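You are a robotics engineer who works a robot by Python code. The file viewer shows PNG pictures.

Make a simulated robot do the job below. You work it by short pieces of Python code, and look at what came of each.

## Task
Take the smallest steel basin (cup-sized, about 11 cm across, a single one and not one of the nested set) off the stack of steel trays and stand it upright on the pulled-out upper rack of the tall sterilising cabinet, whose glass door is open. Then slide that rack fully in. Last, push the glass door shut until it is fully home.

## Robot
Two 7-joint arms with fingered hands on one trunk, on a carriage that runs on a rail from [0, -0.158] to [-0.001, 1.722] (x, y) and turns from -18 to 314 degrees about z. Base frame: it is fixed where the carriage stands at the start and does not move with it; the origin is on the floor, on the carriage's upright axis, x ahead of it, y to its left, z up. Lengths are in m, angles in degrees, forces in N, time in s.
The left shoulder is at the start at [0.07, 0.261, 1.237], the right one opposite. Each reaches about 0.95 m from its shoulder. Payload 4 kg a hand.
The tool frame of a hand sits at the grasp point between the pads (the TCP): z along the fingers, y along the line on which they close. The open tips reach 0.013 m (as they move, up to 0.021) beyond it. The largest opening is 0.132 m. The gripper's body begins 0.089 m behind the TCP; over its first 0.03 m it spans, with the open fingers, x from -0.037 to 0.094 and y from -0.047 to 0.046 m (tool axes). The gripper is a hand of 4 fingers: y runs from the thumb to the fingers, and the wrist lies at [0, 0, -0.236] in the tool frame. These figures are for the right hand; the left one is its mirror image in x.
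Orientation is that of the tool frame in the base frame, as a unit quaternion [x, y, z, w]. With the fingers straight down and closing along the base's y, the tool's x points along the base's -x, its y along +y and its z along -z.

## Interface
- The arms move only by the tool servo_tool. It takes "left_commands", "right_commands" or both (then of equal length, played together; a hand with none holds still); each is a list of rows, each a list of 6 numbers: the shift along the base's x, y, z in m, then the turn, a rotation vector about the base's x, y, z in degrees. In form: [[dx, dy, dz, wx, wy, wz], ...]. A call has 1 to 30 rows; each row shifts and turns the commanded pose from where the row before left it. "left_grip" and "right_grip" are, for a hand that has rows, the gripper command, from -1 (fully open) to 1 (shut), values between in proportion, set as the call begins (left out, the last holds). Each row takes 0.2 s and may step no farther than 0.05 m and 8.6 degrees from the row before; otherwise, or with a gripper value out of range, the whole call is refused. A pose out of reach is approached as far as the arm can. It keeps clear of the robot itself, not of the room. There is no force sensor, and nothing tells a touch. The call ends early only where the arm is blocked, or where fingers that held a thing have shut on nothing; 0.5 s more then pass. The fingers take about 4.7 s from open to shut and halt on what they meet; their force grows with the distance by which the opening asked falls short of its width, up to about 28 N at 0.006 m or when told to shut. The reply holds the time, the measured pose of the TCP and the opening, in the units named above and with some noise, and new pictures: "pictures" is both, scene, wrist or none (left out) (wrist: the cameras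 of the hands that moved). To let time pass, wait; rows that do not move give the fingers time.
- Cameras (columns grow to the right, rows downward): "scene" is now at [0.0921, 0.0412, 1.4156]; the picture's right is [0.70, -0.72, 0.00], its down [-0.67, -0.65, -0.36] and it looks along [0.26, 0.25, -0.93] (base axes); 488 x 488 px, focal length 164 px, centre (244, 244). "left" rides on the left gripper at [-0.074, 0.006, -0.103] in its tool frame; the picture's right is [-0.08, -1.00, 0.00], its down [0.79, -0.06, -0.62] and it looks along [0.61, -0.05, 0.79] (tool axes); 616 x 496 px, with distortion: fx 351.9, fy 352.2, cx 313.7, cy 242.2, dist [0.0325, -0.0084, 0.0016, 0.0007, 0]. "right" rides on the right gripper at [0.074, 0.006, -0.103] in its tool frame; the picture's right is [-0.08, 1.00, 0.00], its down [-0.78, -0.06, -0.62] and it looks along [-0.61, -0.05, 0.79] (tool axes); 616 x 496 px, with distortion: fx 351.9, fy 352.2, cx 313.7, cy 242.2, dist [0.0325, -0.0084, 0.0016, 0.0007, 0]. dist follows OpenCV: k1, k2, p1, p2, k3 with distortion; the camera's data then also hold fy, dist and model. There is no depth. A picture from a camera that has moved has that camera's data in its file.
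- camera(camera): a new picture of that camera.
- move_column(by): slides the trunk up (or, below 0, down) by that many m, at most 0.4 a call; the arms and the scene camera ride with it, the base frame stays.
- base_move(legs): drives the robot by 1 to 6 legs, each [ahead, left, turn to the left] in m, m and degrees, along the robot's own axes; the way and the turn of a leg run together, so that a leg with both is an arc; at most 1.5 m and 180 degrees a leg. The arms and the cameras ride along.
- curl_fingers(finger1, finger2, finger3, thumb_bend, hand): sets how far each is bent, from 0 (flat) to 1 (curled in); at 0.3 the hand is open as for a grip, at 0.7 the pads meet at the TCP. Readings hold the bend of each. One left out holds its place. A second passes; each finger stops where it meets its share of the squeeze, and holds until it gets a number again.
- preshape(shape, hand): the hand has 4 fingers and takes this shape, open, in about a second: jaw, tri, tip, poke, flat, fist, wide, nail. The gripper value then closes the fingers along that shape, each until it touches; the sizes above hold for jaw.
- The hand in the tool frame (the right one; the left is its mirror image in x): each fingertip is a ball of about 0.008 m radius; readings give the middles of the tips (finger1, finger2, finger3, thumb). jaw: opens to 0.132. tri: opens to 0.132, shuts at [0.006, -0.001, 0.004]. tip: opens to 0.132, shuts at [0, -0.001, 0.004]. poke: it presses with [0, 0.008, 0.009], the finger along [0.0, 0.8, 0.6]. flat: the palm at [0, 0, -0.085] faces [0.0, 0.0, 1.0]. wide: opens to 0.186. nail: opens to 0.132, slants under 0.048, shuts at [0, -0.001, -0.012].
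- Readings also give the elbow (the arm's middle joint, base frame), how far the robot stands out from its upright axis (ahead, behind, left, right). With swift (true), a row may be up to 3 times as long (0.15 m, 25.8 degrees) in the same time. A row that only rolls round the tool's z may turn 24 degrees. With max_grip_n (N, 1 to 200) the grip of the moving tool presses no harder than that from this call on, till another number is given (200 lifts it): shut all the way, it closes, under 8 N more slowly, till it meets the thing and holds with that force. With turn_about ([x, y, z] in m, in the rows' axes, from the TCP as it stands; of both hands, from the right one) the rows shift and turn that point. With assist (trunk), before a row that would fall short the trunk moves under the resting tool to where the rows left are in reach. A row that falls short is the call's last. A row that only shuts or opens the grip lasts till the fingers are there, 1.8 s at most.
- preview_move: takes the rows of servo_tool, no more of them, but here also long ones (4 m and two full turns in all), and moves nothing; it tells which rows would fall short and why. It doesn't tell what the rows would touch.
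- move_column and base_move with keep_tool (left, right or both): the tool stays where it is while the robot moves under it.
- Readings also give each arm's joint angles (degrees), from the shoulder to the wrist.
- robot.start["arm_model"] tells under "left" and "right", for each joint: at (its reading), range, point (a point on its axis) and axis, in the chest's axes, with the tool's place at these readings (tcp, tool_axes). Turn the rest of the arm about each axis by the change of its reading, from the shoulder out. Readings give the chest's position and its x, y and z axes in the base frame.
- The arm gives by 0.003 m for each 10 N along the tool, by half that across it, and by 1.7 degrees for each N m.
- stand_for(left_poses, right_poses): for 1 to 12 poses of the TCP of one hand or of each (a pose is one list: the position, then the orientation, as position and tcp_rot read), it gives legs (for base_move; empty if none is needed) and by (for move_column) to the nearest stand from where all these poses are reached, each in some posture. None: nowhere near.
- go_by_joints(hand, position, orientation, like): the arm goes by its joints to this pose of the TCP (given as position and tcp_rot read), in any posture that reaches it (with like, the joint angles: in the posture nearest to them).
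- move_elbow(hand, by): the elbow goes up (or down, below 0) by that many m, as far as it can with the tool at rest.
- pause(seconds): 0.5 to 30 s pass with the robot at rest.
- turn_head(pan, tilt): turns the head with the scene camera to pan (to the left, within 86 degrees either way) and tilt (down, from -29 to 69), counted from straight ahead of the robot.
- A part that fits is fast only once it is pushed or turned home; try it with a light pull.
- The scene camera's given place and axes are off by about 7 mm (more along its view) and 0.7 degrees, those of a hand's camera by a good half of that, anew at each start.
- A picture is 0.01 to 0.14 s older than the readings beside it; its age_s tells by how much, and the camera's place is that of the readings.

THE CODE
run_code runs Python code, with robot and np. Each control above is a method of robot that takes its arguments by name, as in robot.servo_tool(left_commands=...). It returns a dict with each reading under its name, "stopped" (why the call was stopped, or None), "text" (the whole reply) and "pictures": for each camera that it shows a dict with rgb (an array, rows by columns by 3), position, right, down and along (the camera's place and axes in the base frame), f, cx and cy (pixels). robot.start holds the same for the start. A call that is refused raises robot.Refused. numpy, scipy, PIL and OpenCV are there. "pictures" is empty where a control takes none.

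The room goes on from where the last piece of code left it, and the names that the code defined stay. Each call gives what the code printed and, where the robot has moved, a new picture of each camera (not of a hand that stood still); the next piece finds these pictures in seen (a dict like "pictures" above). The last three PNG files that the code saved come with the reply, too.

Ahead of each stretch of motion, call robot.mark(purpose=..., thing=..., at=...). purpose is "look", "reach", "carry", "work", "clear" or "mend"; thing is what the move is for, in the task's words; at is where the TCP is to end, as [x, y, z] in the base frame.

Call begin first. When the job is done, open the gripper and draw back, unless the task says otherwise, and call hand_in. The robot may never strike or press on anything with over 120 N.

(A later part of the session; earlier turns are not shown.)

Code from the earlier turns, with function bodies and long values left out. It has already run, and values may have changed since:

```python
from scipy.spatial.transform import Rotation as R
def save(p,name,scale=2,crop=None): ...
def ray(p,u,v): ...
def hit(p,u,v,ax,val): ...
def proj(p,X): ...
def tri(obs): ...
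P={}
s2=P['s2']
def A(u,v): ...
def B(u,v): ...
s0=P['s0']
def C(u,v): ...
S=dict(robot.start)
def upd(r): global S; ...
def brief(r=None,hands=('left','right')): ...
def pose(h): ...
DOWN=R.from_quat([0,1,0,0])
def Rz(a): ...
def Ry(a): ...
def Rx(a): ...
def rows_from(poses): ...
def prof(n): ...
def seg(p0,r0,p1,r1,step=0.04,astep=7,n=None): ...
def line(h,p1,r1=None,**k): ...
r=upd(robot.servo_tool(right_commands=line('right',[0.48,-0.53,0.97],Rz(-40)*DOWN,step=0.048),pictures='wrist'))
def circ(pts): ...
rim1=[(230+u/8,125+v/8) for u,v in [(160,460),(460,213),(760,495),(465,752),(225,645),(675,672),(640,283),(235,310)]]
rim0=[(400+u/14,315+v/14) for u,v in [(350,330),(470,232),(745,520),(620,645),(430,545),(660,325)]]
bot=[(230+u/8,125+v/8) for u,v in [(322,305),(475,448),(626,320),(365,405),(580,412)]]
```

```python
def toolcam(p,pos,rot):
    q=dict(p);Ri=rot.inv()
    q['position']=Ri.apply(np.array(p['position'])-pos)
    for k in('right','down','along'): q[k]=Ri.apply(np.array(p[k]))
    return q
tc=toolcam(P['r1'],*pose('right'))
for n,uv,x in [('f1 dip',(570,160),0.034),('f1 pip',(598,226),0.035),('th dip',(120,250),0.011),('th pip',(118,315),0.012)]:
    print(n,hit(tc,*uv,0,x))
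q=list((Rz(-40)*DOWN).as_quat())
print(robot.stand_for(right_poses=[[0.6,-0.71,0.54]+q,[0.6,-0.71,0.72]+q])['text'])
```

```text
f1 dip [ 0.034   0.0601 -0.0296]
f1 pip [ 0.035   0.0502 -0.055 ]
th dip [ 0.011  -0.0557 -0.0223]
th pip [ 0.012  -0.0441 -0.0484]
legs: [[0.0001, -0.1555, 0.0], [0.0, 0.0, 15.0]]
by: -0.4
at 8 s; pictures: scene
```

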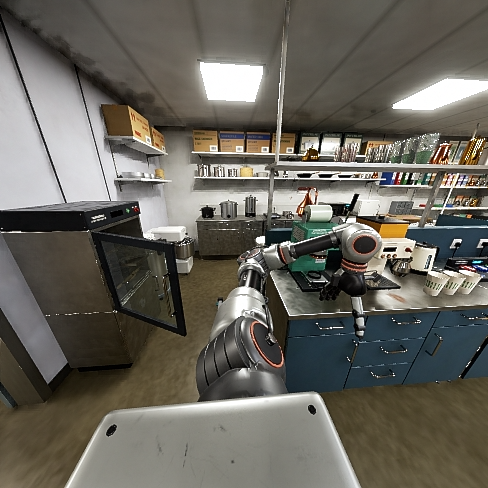

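```python
RG=Rz(-75)*DOWN*Rx(-10)
print(RG.as_matrix())
rows=line('right',[0.525,-0.72,0.985],RG,step=0.04,astep=6)
pv=robot.preview_move(right_commands=rows);print(len(rows),pv['text'])
if 'every row is in reach' in pv['text']:
    robot.mark(purpose="reach",thing="smallest steel basin",at=[0.525,-0.72,0.685])
    r=upd(robot.servo_tool(right_commands=rows,right_grip=0.15,pictures='wrist'));brief(hands=['right'])
    P['r2']=r['pictures']['right']
    r=upd(robot.move_column(by=-0.30));brief()
    P['r3']=robot.camera(camera='right')['pictures']['right']
    save(P['r2'],'a.png',2);save(P['r3'],'b.png',2)
```

```text
[[-0.2588  0.9513  0.1677]
 [ 0.9659  0.2549  0.0449]
 [ 0.      0.1736 -0.9848]]
8 every row is in reach
right fingertips at the last pose, as now bent (base frame): [[0.593, -0.678, 0.993], [0.598, -0.7, 0.993], [0.604, -0.722, 0.993], [0.456, -0.738, 0.968]]
t 10.2 stopped None base [0.0015, -0.002, -0.2] chest [-0.0003, -0.0001, 1.2375]
right [0.5269, -0.7188, 0.985] [0.608, 0.789, 0.072, 0.05] open 0.0522 q [81.8, 80.7, -82.7, 78.6, 92.3, -79.5, -17.3] elbow [0.1631, -0.6204, 1.2273]
t 14.7 stopped None base [0.0015, -0.002, -0.2] chest [-0.0011, 0.0002, 0.936]
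left [0.3958, 0.4711, 0.8171] [0.0, 1.0, 0.0, 0.0] open 0.132 q [46.8, 81.3, -22.4, 109.4, -87.5, 115.2, -64.9] elbow [0.1409, 0.6273, 0.9108]
right [0.5271, -0.7199, 0.6876] [0.607, 0.79, 0.071, 0.052] open 0.0559 q [83.0, 80.7, -83.8, 78.7, 92.3, -79.6, -17.2] elbow [0.162, -0.6222, 0.9278]
at 15 s; pictures: scene, right, left, a.png, b.png
```

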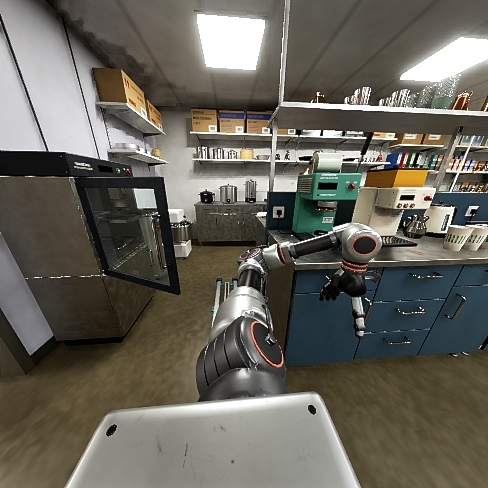

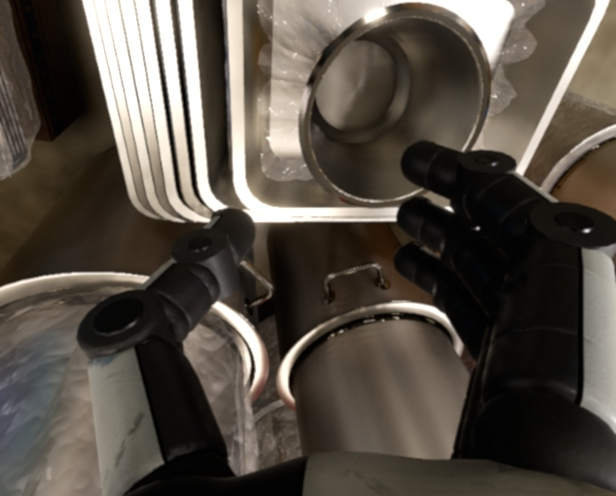

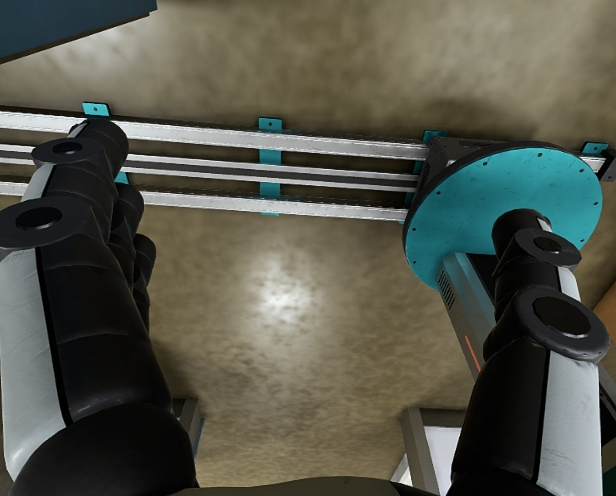

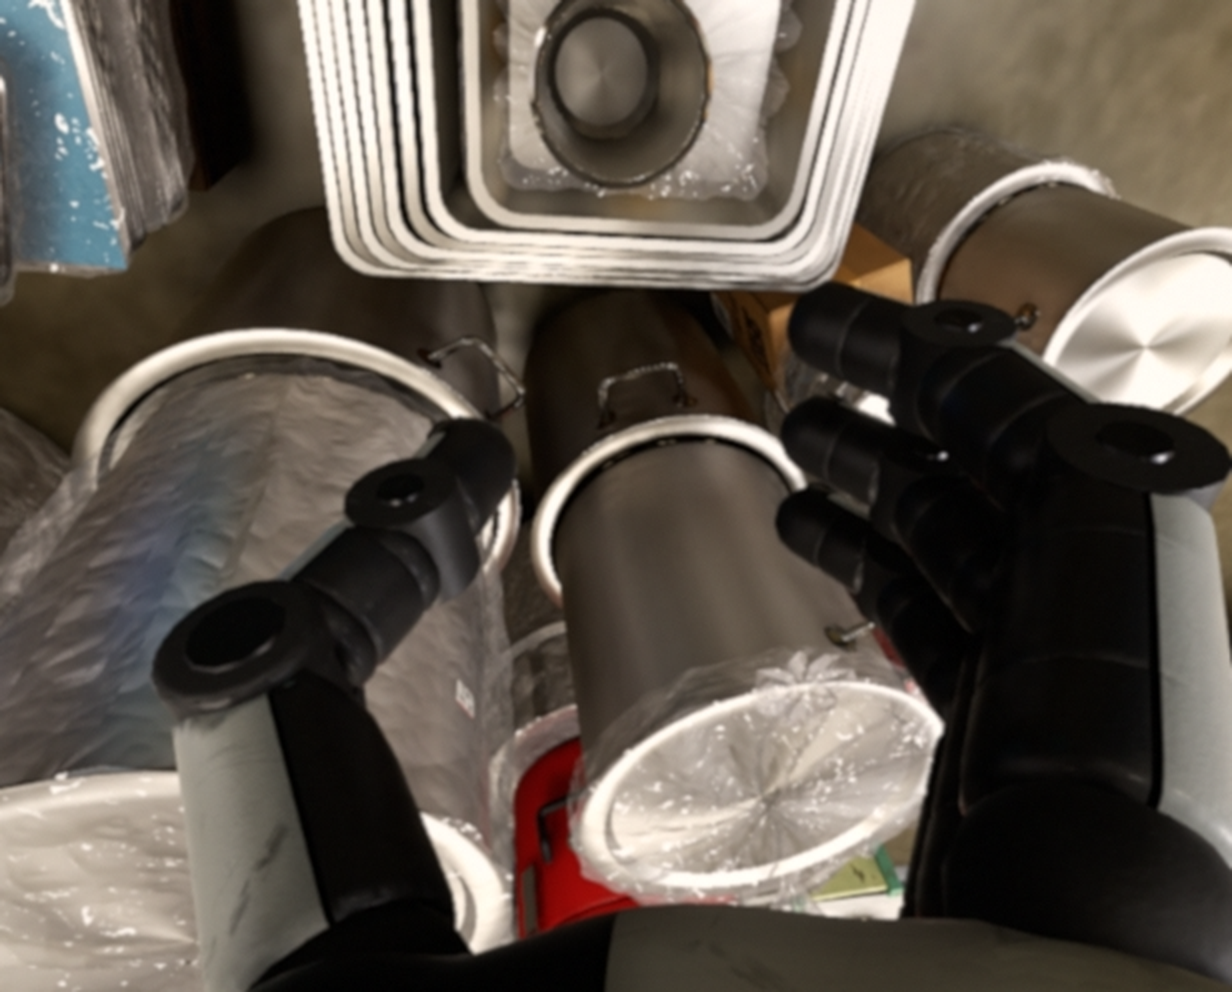

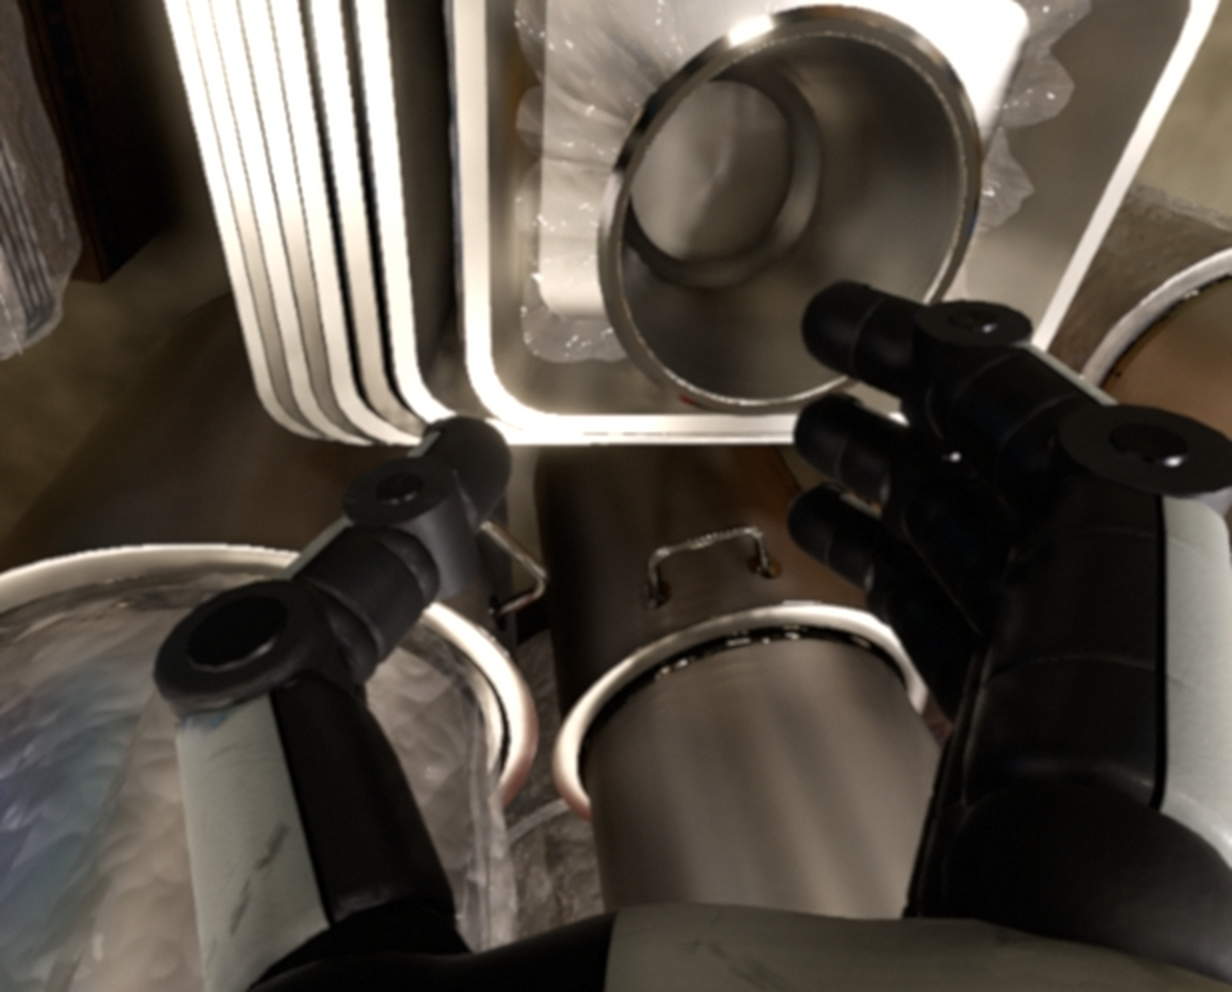

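```python
P['s3']=seen['scene']
from scipy.optimize import least_squares
H=lambda L:[(u/2,v/2) for u,v in L]
rim2=H([(533,85),(711,65),(612,188),(555,160),(682,150),(545,35),(697,15)])
rim3=H([(598,240),(830,5),(983,175),(755,413),(640,105),(730,30),(945,60),(945,290),(650,375),(610,310)])
def fitc(obs,x0):
    def f(x):
        return np.array([np.linalg.norm(hit(p,u,v,2,x[2])[:2]-x[:2])-x[3] for p,pts in obs for u,v in pts])
    s=least_squares(f,x0);return s.x,np.abs(s.fun).max()
print(fitc([(P['r1'],rim1),(P['r2'],rim2),(P['r3'],rim3)],[0.6,-0.7,0.57,0.06]))
print(fitc([(P['r2'],rim2),(P['r3'],rim3)],[0.6,-0.7,0.57,0.06]))
for z in (0.56,0.57,0.58,0.59):
    print(z,[circ([hit(P[k],u,v,2,z) for u,v in pts])[:2] for k,pts in (('r1',rim1),('r2',rim2),('r3',rim3))])
b2=H([(555,68),(647,68),(600,15),(601,125),(568,108),(634,106)])
b3=H([(633,195),(793,150),(725,80),(700,260),(650,240),(765,225),(775,100)])
print('bottom',fitc([(P['r1'],bot),(P['r2'],b2),(P['r3'],b3)],[0.6,-0.7,0.48,0.03]))
c3=H([(822,150),(715,288),(785,250),(795,75),(650,268)])
c2=H([(662,65),(603,139),(645,118),(645,18),(570,125)])
print('chamfer',fitc([(P['r2'],c2),(P['r3'],c3)],[0.6,-0.7,0.48,0.03]))
i3=H([(620,240),(835,35),(960,175),(755,398),(680,100),(655,355)])
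print('inner',circ([hit(P['r3'],u,v,2,0.575) for u,v in i3]))
print('tray corner',tri([(P['r1'],437/2,355/2),(P['r2'],487/2,208/2),(P['r3'],497/2,405/2)]))
print(S['right_fingertips'],S['right_bend'])
save(P['s3'],'a.png',6,(40,135,210,305))
```

```text
(array([ 0.5934, -0.7056,  0.5852,  0.0588]), np.float64(0.005392945167196073))
(array([ 0.5899, -0.7052,  0.5939,  0.057 ]), np.float64(0.0032783819388650104))
0.56 [(array([ 0.6038, -0.7146]), np.float64(0.12377966093555344)), (array([ 0.5968, -0.7091]), np.float64(0.12116462645153198)), (array([ 0.606 , -0.7141]), np.float64(0.13414245299287467))]
0.57 [(array([ 0.6004, -0.71  ]), np.float64(0.12136208943291589)), (array([ 0.5949, -0.7081]), np.float64(0.11887114497411905)), (array([ 0.6012, -0.7115]), np.float64(0.12831270710010523))]
0.58 [(array([ 0.5969, -0.7054]), np.float64(0.11894451793026836)), (array([ 0.593, -0.707]), np.float64(0.11657766349671898)), (array([ 0.5964, -0.7088]), np.float64(0.12248296120732426))]
0.59 [(array([ 0.5934, -0.7008]), np.float64(0.11652694642762355)), (array([ 0.5911, -0.706 ]), np.float64(0.11428418201931508)), (array([ 0.5916, -0.7062]), np.float64(0.1166532153145415))]
bottom (array([ 0.5926, -0.707 ,  0.4987,  0.0339]), np.float64(0.00293132612106857))
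chamfer (array([ 0.5901, -0.7057,  0.5172,  0.0418]), np.float64(0.0013594297437821215))
inner (array([ 0.5988, -0.7105]), np.float64(0.11227201814854673), np.float64(0.0003250520649787572))
tray corner (array([ 0.5157, -0.8041,  0.5251]), [0.0043, 0.0022, 0.0021])
[[0.0233, 0.0361, 0.0047], [0.0001, 0.0356, 0.0047], [-0.023, 0.0356, 0.0048], [-0.0003, -0.0382, 0.0041]] [0.53, 0.53, 0.53, 0.53]
at 15 s; pictures: a.png
```

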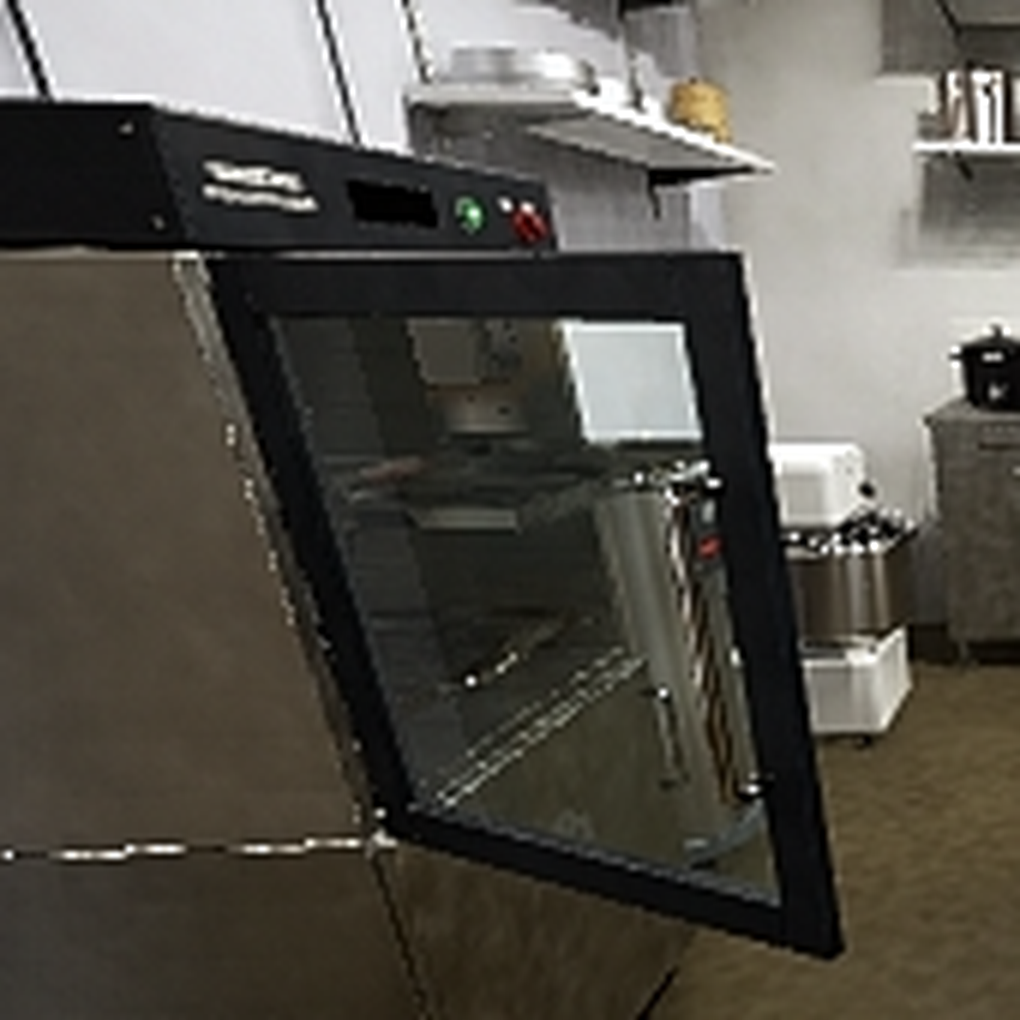

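```python
p,rr=pose('right')
print(proj(P['r3'],[p+rr.apply(t) for t in S['right_fingertips']])*2)
RG=Rz(-75)*DOWN*Rx(-8)
G=np.array([0.544,-0.7186,0.561])
rows=line('right',G,RG,step=0.025)
pv=robot.preview_move(right_commands=rows);print(len(rows),pv['text'])
if 'every row is in reach' in pv['text']:
    robot.mark(purpose="reach",thing="smallest steel basin",at=list(map(float,G)))
    r=upd(robot.servo_tool(right_commands=rows,right_grip=0.45,pictures='wrist'));brief(hands=['right'])
    P['r4']=r['pictures']['right']
    save(P['r4'],'a.png',2)
```

```text
[[846.5196 301.5417]
 [829.1519 422.8585]
 [818.0222 518.81  ]
 [429.0221 453.4359]]
7 every row is in reach
right fingertips at the last pose, as now bent (base frame): [[0.573, -0.687, 0.559], [0.579, -0.709, 0.559], [0.585, -0.731, 0.559], [0.508, -0.728, 0.55]]
t 16.6 stopped None base [0.0015, -0.002, -0.2] chest [-0.0008, 0.0002, 0.9362]
right [0.5432, -0.7176, 0.5599] [0.608, 0.791, 0.058, 0.041] open 0.0368 q [70.3, 72.5, -86.6, 68.5, 93.3, -66.0, -20.3] elbow [0.2026, -0.6056, 0.8932]
at 17 s; pictures: scene, right, a.png
```

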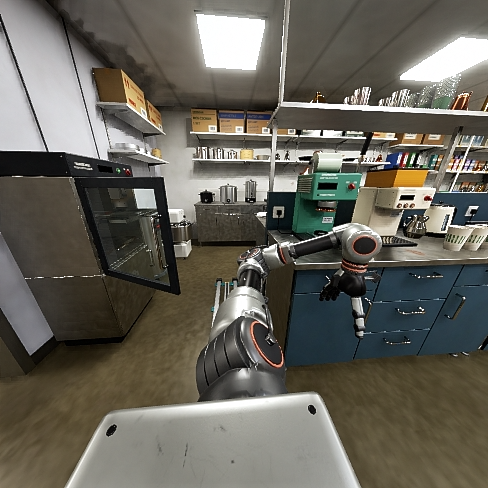

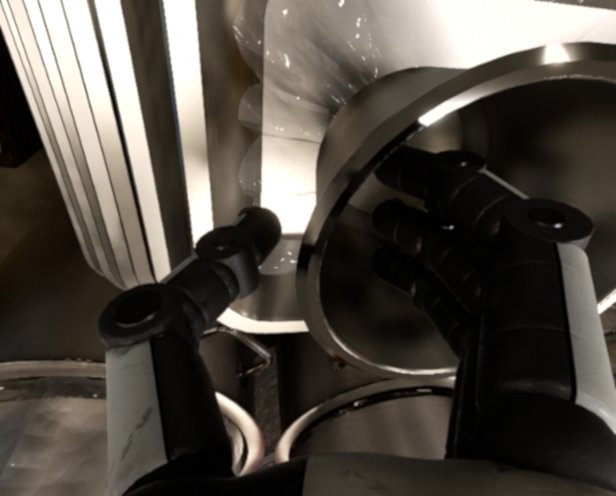

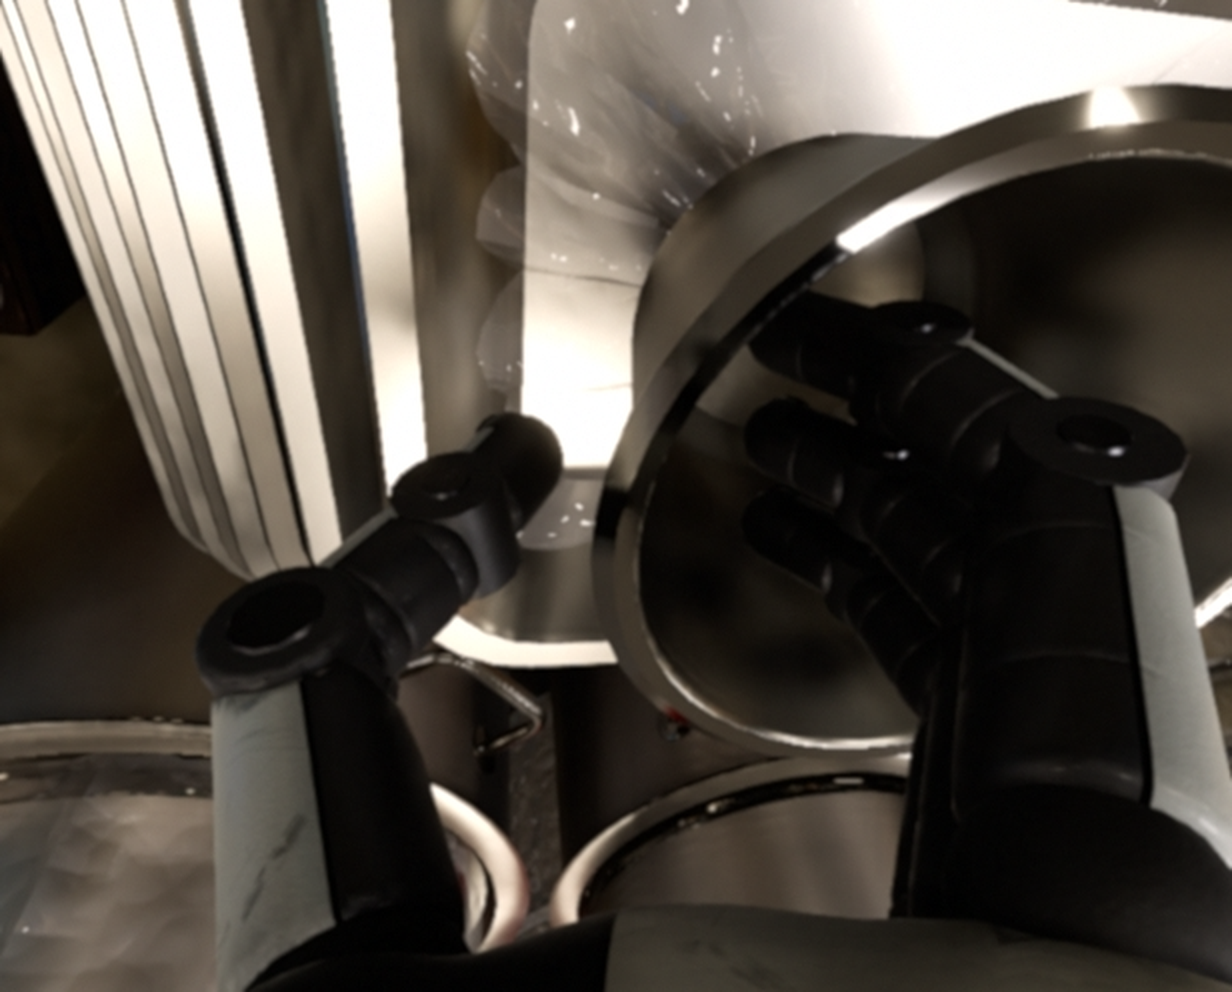

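```python
rim4=H([(593,555),(635,400),(740,270),(945,135),(1160,85),(625,670),(720,742),(820,760)])
print(fitc([(P['r3'],rim3),(P['r4'],rim4)],[0.6,-0.7,0.57,0.06]))
print(fitc([(P['r2'],rim2),(P['r3'],rim3),(P['r4'],rim4)],[0.6,-0.7,0.57,0.06]))
for z in (0.585,0.59,0.595):
    print(z,circ([hit(P['r4'],u,v,2,z) for u,v in rim4]))
print(S['right_fingertips'])
```

```text
(array([ 0.589 , -0.7049,  0.5949,  0.057 ]), np.float64(0.0011854094924788339))
(array([ 0.5894, -0.7051,  0.5947,  0.057 ]), np.float64(0.0031163827878913225))
0.585 (array([ 0.5986, -0.7129]), np.float64(0.12974461990898684), np.float64(0.00035646335552690973))
0.59 (array([ 0.5934, -0.7089]), np.float64(0.12153293510460907), np.float64(0.0003339023836581542))
0.595 (array([ 0.5881, -0.7049]), np.float64(0.11332125030025612), np.float64(0.0003113414117893504))
[[0.0231, 0.0256, 0.0052], [-0.0007, 0.0262, 0.0052], [-0.0224, 0.0259, 0.0049], [0.0002, -0.0273, 0.0026]]
at 17 s; pictures: none, as the robot has not moved
```

```python
r=upd(robot.servo_tool(right_commands=[[0,0,0,0,0,0]],right_grip=1,pictures='wrist'));brief(hands=['right'])
print(S['right_fingertips'],S['right_bend'])
P['r5']=r['pictures']['right'];save(P['r5'],'a.png',2)
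GP,GR=pose('right')
```

```text
t 19.2 stopped None base [0.0015, -0.002, -0.2] chest [-0.0009, 0.0003, 0.9362]
right [0.5432, -0.7174, 0.5603] [0.607, 0.791, 0.058, 0.042] open 0.0084 q [70.3, 72.7, -86.6, 68.7, 93.2, -65.9, -20.2] elbow [0.2019, -0.6065, 0.8893]
[[0.023, 0.0103, 0.0052], [0.0001, 0.003, 0.0029], [-0.0226, 0.0132, 0.0052], [0.0002, -0.0112, 0.0019]] [0.69, 0.72, 0.68, 0.67]
at 19 s; pictures: scene, right, a.png
```

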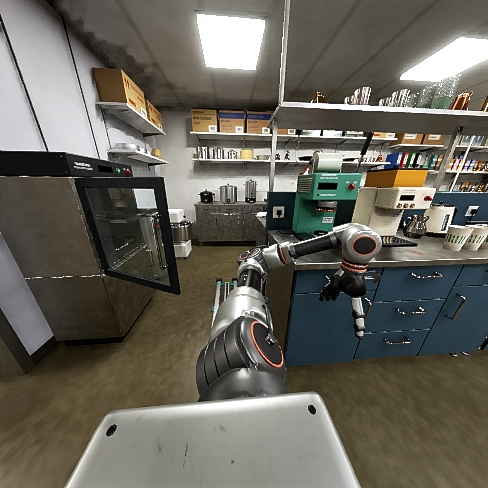

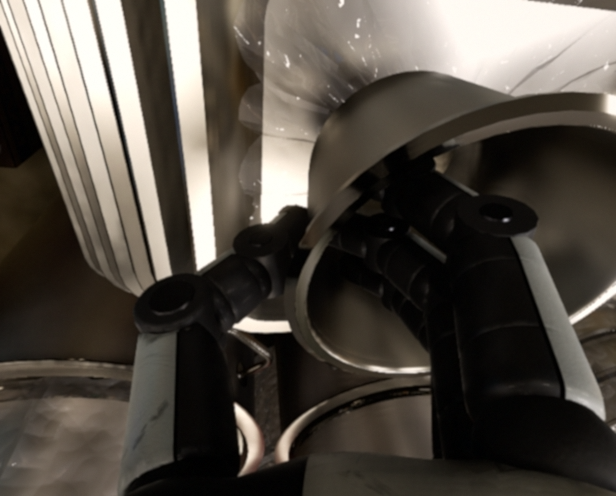

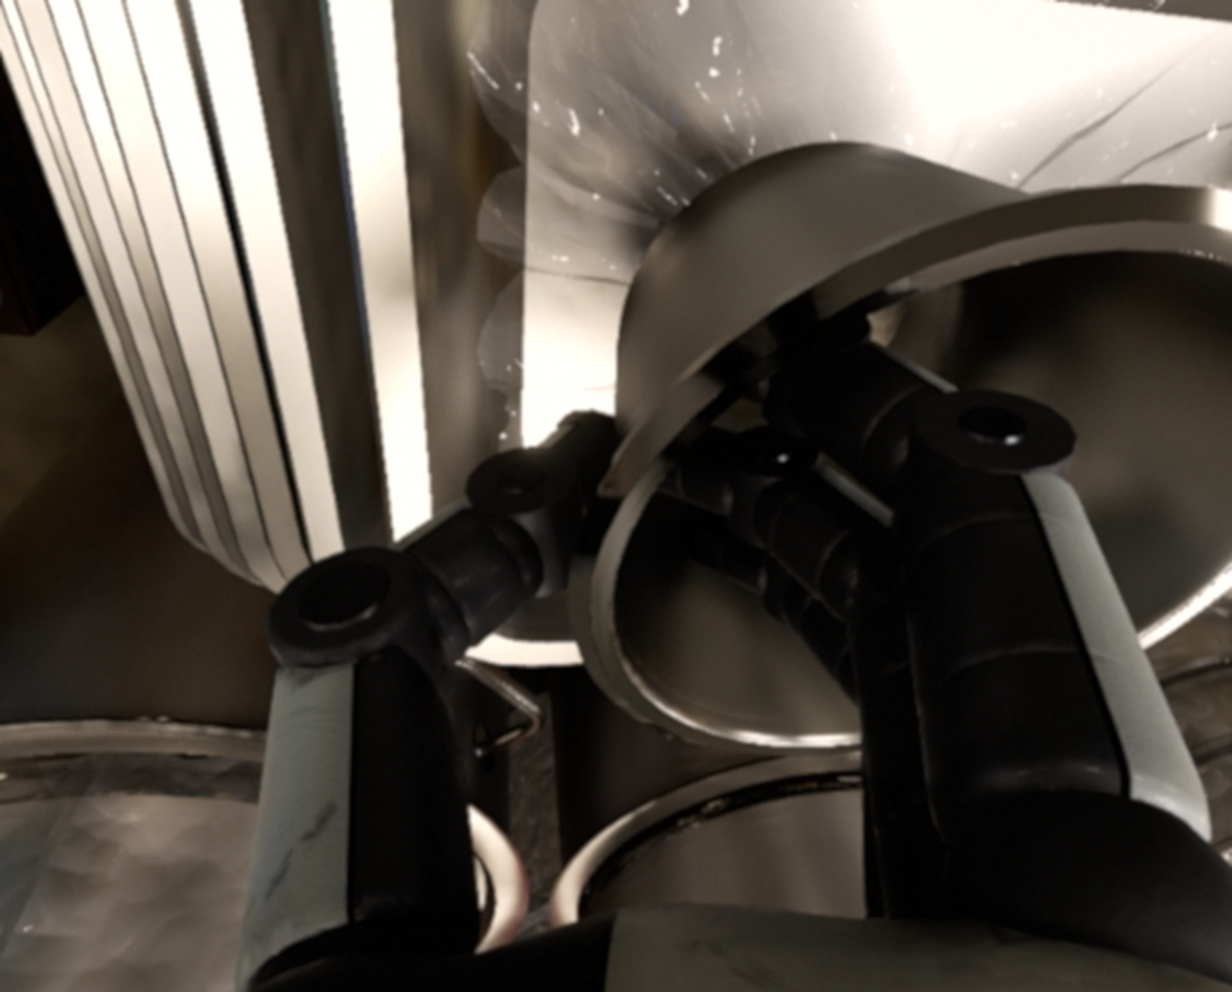

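```python
P['r5b']=robot.camera(camera='right')['pictures']['right']
def saveg(p,name,scale=2,crop=None,g=0.55):
    q=dict(p);q['rgb']=(255*(np.asarray(p['rgb'])/255.)**g).astype(np.uint8);save(q,name,scale,crop)
saveg(P['r5b'],'a.png',3,(216,40,616,400))
saveg(P['r4'],'b.png',3,(216,40,616,400))
```

```text
at 19 s; pictures: a.png, b.png
```

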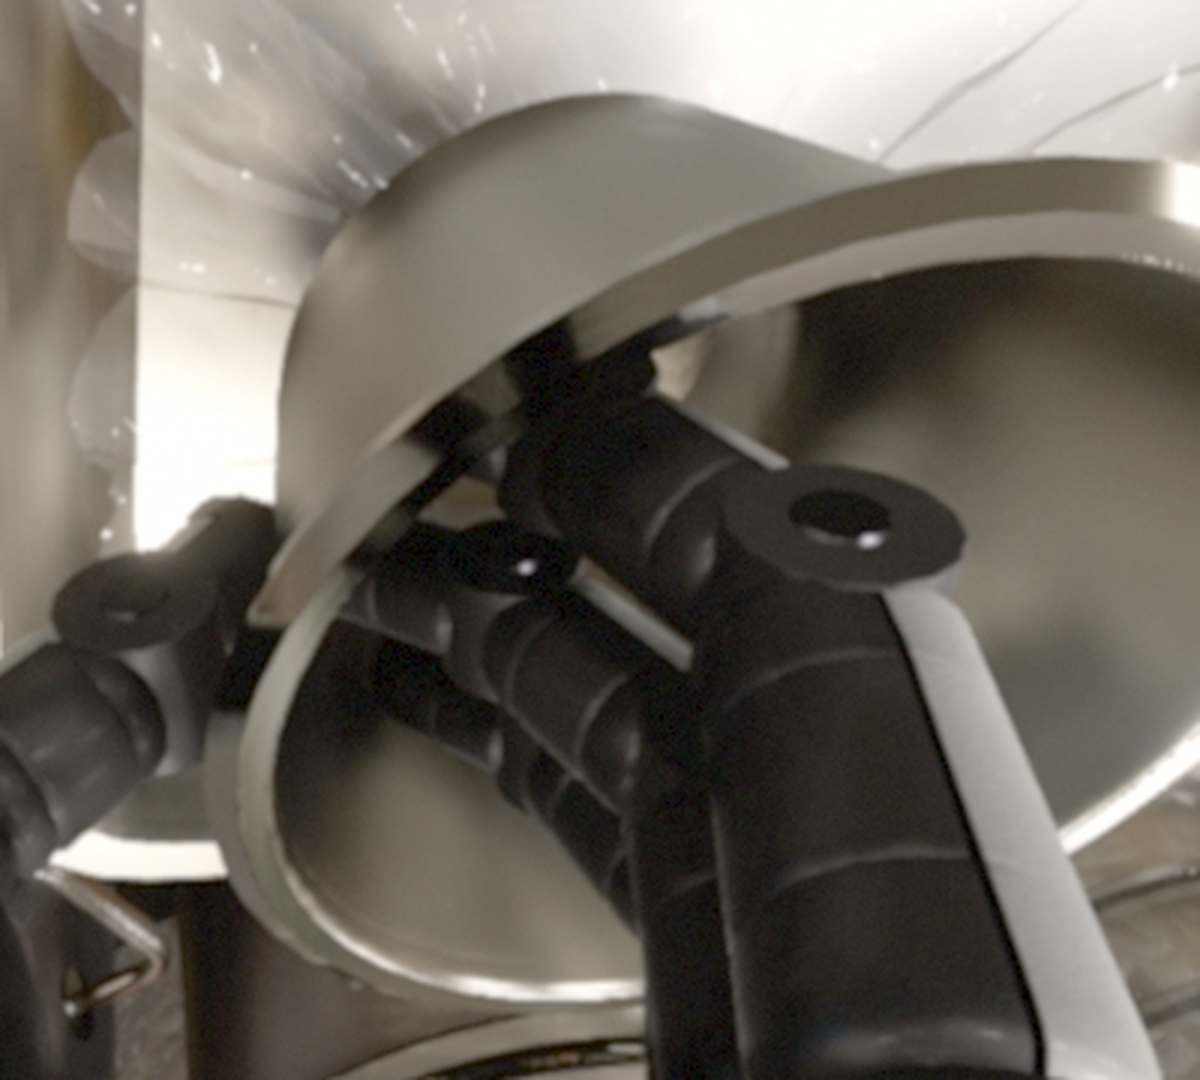

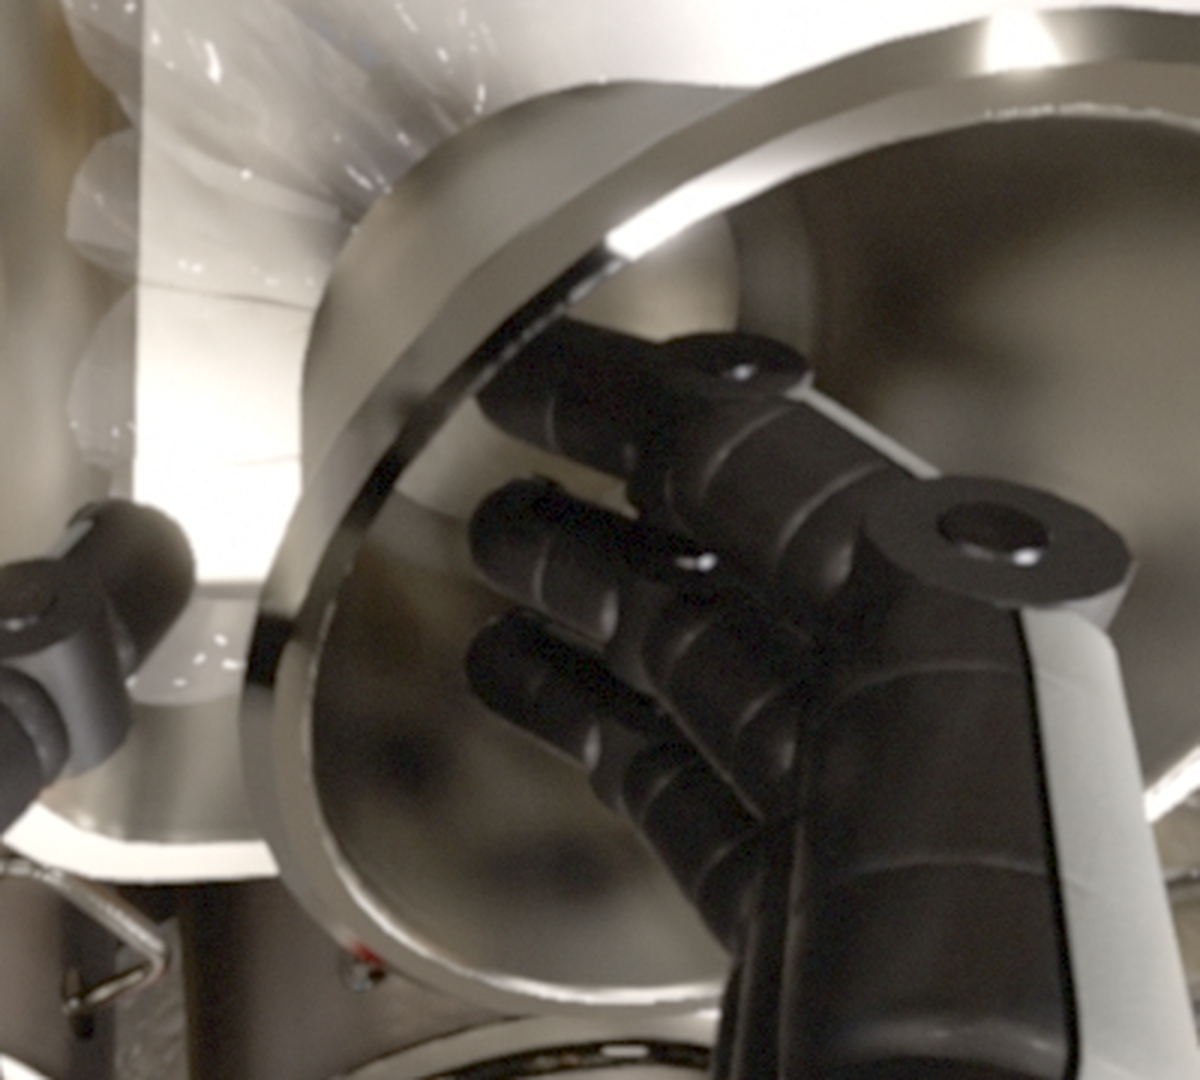

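```python
p,rr=pose('right')
robot.mark(purpose="carry",thing="smallest steel basin",at=[float(p[0]),float(p[1]),0.70])
rows=[[0,0,d,0,0,0] for d in (0.008,0.016,0.026,0.035,0.035,0.02)]
r=upd(robot.servo_tool(right_commands=rows,pictures='wrist'));brief(hands=['right'])
print(S['right_fingertips'],S['right_bend'])
P['r6']=robot.camera(camera='right')['pictures']['right'];saveg(P['r6'],'a.png',3,(216,40,616,400))
T6=pose('right')
```

```text
t 21.0 stopped None base [0.0015, -0.002, -0.2] chest [0.0008, -0.0, 0.938]
right [0.5447, -0.7157, 0.7003] [0.608, 0.791, 0.057, 0.042] open 0.0077 q [83.1, 76.7, -81.4, 74.7, 90.5, -83.7, -17.2] elbow [0.1853, -0.6164, 0.9279]
[[0.0225, 0.0114, 0.005], [-0.0002, 0.0039, 0.003], [-0.0226, 0.0132, 0.0052], [0.0002, -0.0112, 0.0019]] [0.68, 0.72, 0.68, 0.67]
at 21 s; pictures: scene, right, a.png
```

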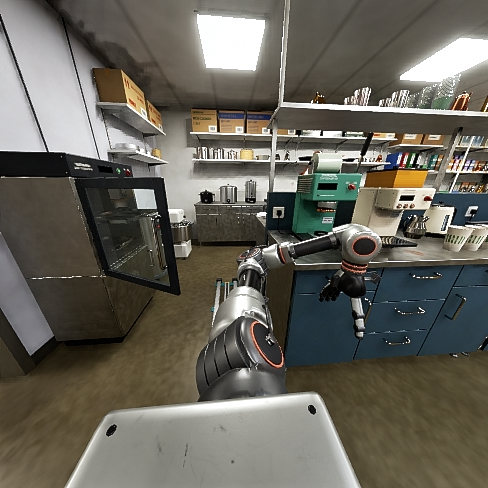

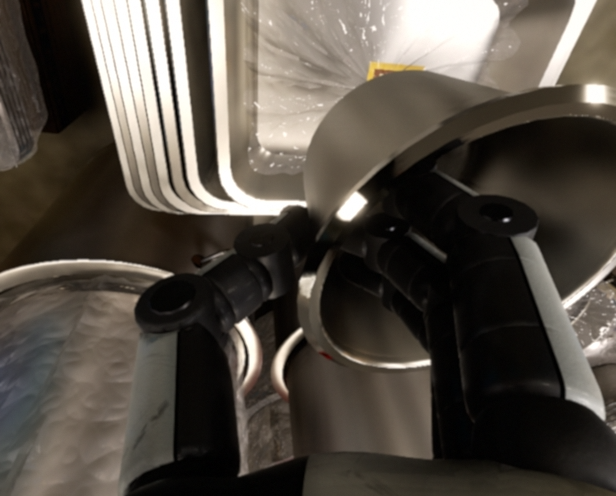

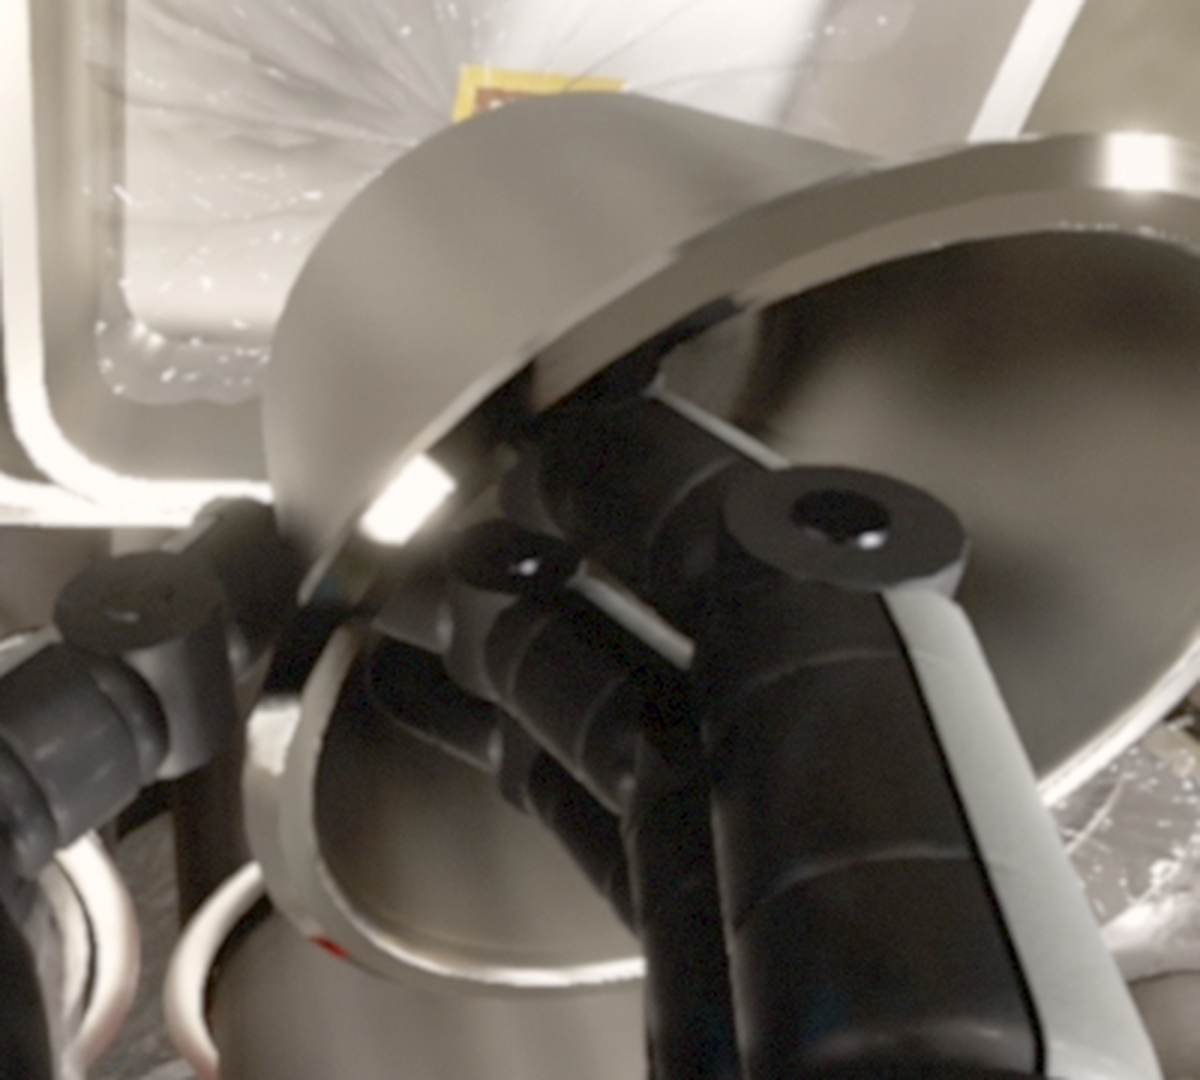

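```python
Z=lambda L:[(216+u/3,40+v/3) for u,v in L]
in4=Z([(312,720),(345,590),(440,445),(635,260),(800,175),(1000,122),(1180,122),(350,875),(470,968),(620,990),(720,980),(1145,795),(1195,755)])
def fitring(p,pts,rad,x0):
    def f(x):
        n=np.array([x[3],x[4],1.]);n/=np.linalg.norm(n);c=x[:3];out=[]
        for u,v in pts:
            o,d=ray(p,u,v);t=((c-o)@n)/(d@n);out.append((np.linalg.norm(o+t*d-c)-rad)*abs(d@n)/t*352)
        return np.array(out)
    s=least_squares(f,x0,x_scale=[.01,.01,.01,.1,.1]);n=np.array([s.x[3],s.x[4],1.]);return s.x[:3],n/np.linalg.norm(n),np.abs(s.fun).max()
print(fitc([(P['r3'],i3),(P['r4'],in4)],[0.6,-0.7,0.59,0.05]))
print(fitring(P['r4'],in4,0.0515,[0.589,-0.705,0.595,0,0]))
in6=Z([(316,790),(340,680),(745,312),(940,252),(1090,232),(1195,245),(345,900),(450,960),(560,968),(640,958),(1042,785),(1130,712),(1195,642)])
c6,n6,e=fitring(P['r6'],in6,0.0515,[0.59,-0.705,0.73,0,0]);print(c6,n6,e,np.degrees(np.arccos(n6[2])))
print('tool',T6[1].inv().apply(c6-T6[0]),T6[1].inv().apply(n6))
s3=P['s3']
D=lambda u,v:(40+u/6,135+v/6)
for n,a,b in [('tip top',A(868,315),D(742,255)),('tip bot',A(932,778),D(845,955)),('hinge top',A(460,262),D(203,255)),('hinge bot',A(585,655),D(385,835)),('cab top',A(420,160),D(148,103)),('cab top far',A(692,108),D(545,182)),('handle top',A(815,490),D(672,475)),('handle mount',A(850,472),D(720,485)),('green',A(640,155),D(468,212))]:
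    print(n,tri([(s2,*a),(s3,*b)]))
save(s3,'a.png',4,(230,0,488,260))
```

```text
(array([ 0.5895, -0.7058,  0.594 ,  0.051 ]), np.float64(0.0008421090584789653))
(array([ 0.5903, -0.7063,  0.5935]), array([0.0076, 0.0017, 1.    ]), np.float64(1.3353772806898343))
[ 0.5919 -0.7128  0.7272] [ 0.0963 -0.0812  0.992 ] 1.0471667625840109 7.236288145412869
tool [-0.0093  0.0497 -0.0201] [-0.1004  0.2116 -0.9722]
tip top (array([-0.2369,  0.8869,  1.2161]), [0.0004, 0.0004])
tip bot (array([-0.2383,  0.8709,  0.6226]), [0.0026, 0.0026])
hinge top (array([-0.7747,  1.0941,  1.2223]), [0.0003, 0.0003])
hinge bot (array([-0.7827,  1.0949,  0.6401]), [0.0016, 0.0016])
cab top (array([-0.7847,  1.0997,  1.3416]), [0.0008, 0.0008])
cab top far (array([-0.7995,  1.7065,  1.3418]), [0.0006, 0.0006])
handle top (array([-0.2757,  0.7991,  1.0728]), [0.0024, 0.0024])
handle mount (array([-0.2697,  0.8615,  1.0548]), [0.0005, 0.0005])
green (array([-0.787 ,  1.4991,  1.2872]), [0.0009, 0.0009])
at 21 s; pictures: a.png
```

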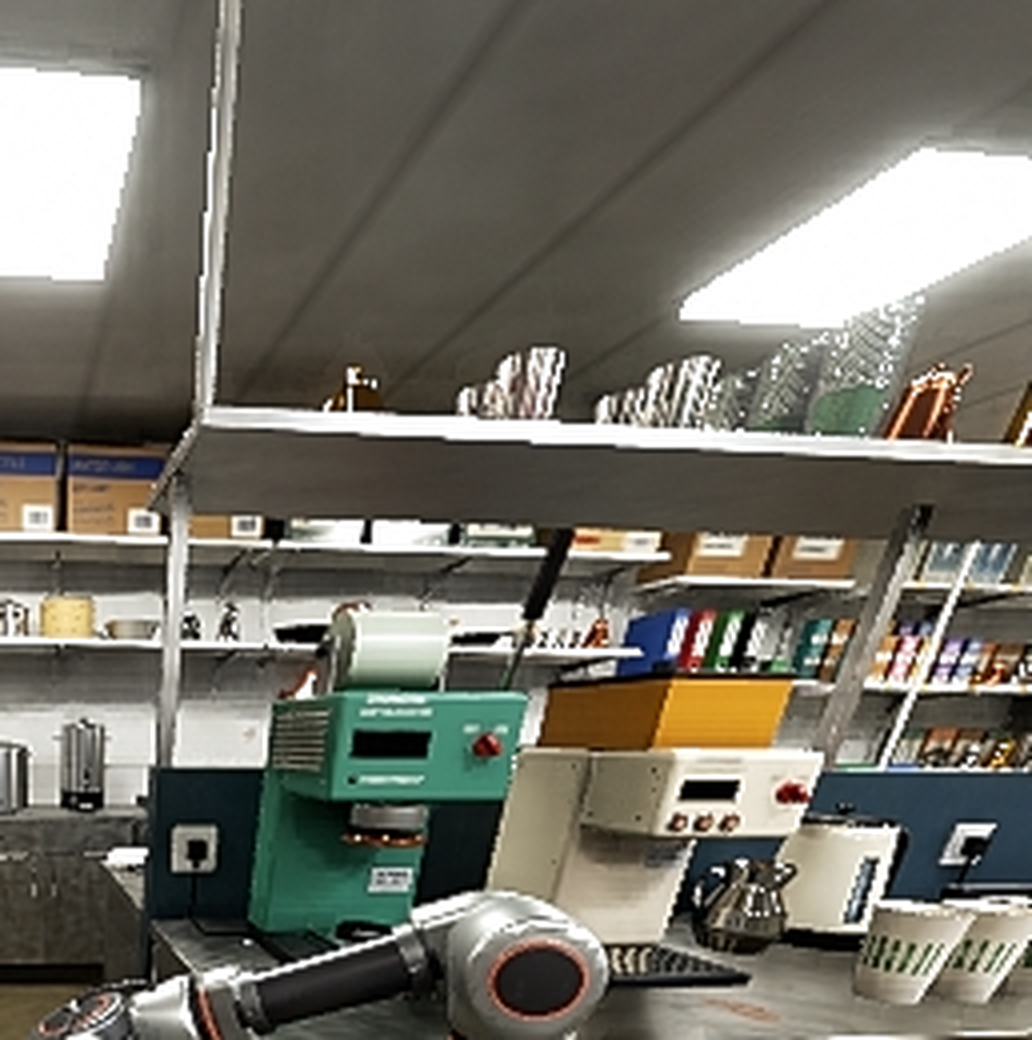

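```python
print('shelf',tri([(s3,281,104),(s2,277.5,163)]))
print('chest bolt',tri([(s0,153,160),(s2,312,409.5)]))
print('chest corner',tri([(s0,158,150),(s2,318,393)]))
def align(n,t=(0,0,1)):
    t=np.array(t,float);ax=np.cross(n,t);s=np.linalg.norm(ax)
    return R.from_rotvec(ax/s*np.arctan2(s,n@t))
RC=Rz(10)*align(n6)*T6[1]
print(RC.as_matrix())
p,rr=pose('right')
rows=line('right',[0.46,-0.28,0.85],RC,step=0.045)
pv=robot.preview_move(right_commands=rows);print(len(rows),pv['text'])
print(S['trunk travel left (down, up)'])
```

```text
shelf (array([0.3464, 1.2223, 1.6158]), [0.0008, 0.0008])
chest bolt (array([0.1205, 0.1777, 1.3119]), [0.0012, 0.0012])
chest corner (array([0.1323, 0.1903, 1.3078]), [0.0007, 0.0007])
[[-0.416   0.8787  0.2342]
 [ 0.9038  0.4279 -0.0002]
 [-0.1004  0.2116 -0.9722]]
12 every row is in reach
right fingertips at the last pose, as now bent (base frame): [[0.46, -0.257, 0.844], [0.463, -0.281, 0.847], [0.48, -0.298, 0.849], [0.45, -0.287, 0.845]]
[-0.415, 0.525]
at 21 s; pictures: scene
```

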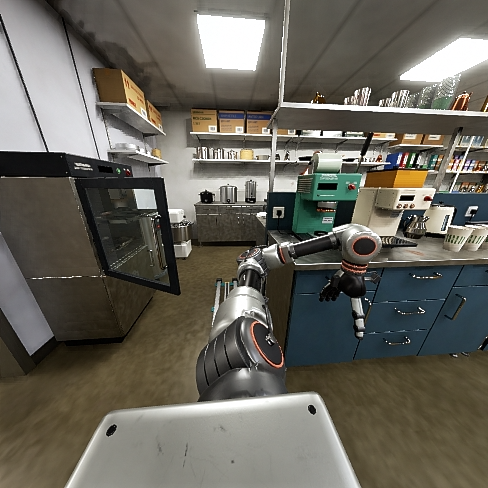

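```python
robot.mark(purpose="carry",thing="smallest steel basin",at=[-0.46,0.28,1.37])
r=upd(robot.servo_tool(right_commands=rows));brief(hands=['right'])
if not r['stopped']:
    r=upd(robot.move_column(by=0.4))
    r=upd(robot.move_column(by=min(0.12,S['trunk travel left (down, up)'][1])));brief()
    print(S['right_fingertips'],S['stands out'])
    if not r['stopped'] and S['right_opening']>0.004:
        r=upd(robot.base_move(legs=[[0,0,180]]));brief()
        r=upd(robot.turn_head(pan=-45,tilt=30))
        P['s4']=r['pictures']['scene'];save(P['s4'],'a.png',2.5)
```

```text
t 23.8 stopped None base [0.0015, -0.002, -0.2] chest [0.0003, -0.0003, 0.9368]
right [0.4579, -0.2815, 0.8489] [0.532, 0.839, 0.06, 0.098] open 0.0077 q [101.1, 62.8, -74.2, 140.1, 100.1, -99.9, 52.8] elbow [0.2604, -0.5763, 0.9827]
t 31.5 stopped None base [0.0015, -0.002, -0.2] chest [-0.0003, -0.0006, 1.4584]
left [0.3951, 0.4706, 1.3352] [0.0, 1.0, 0.001, 0.0] open 0.132 q [45.3, 81.3, -21.5, 109.7, -87.7, 114.8, -65.0] elbow [0.1385, 0.6261, 1.432]
right [0.4576, -0.2825, 1.3686] [0.533, 0.839, 0.06, 0.096] open 0.0077 q [101.2, 63.1, -74.9, 140.3, 99.8, -99.4, 52.7] elbow [0.2599, -0.5804, 1.5054]
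[[0.0233, 0.0104, 0.0054], [-0.0004, 0.0038, 0.0032], [-0.0226, 0.0132, 0.0052], [0.0002, -0.0112, 0.0019]] [0.511, 0.219, 1.932, 0.65]
t 39.3 stopped None base [-0.0006, -0.0012, -176.7] chest [0.0005, -0.0, 1.4588]
left [-0.3668, -0.4924, 1.3354] [1.0, 0.029, 0.0, 0.0] open 0.132 q [45.4, 81.3, -21.5, 109.6, -87.6, 114.9, -65.0] elbow [-0.1011, -0.6369, 1.433]
right [-0.4739, 0.2564, 1.3688] [0.854, -0.507, -0.098, 0.065] open 0.0072 q [101.3, 63.1, -74.8, 140.6, 99.5, -99.3, 52.8] elbow [-0.293, 0.5623, 1.5018]
at 42 s; pictures: scene, right, left, a.png
```

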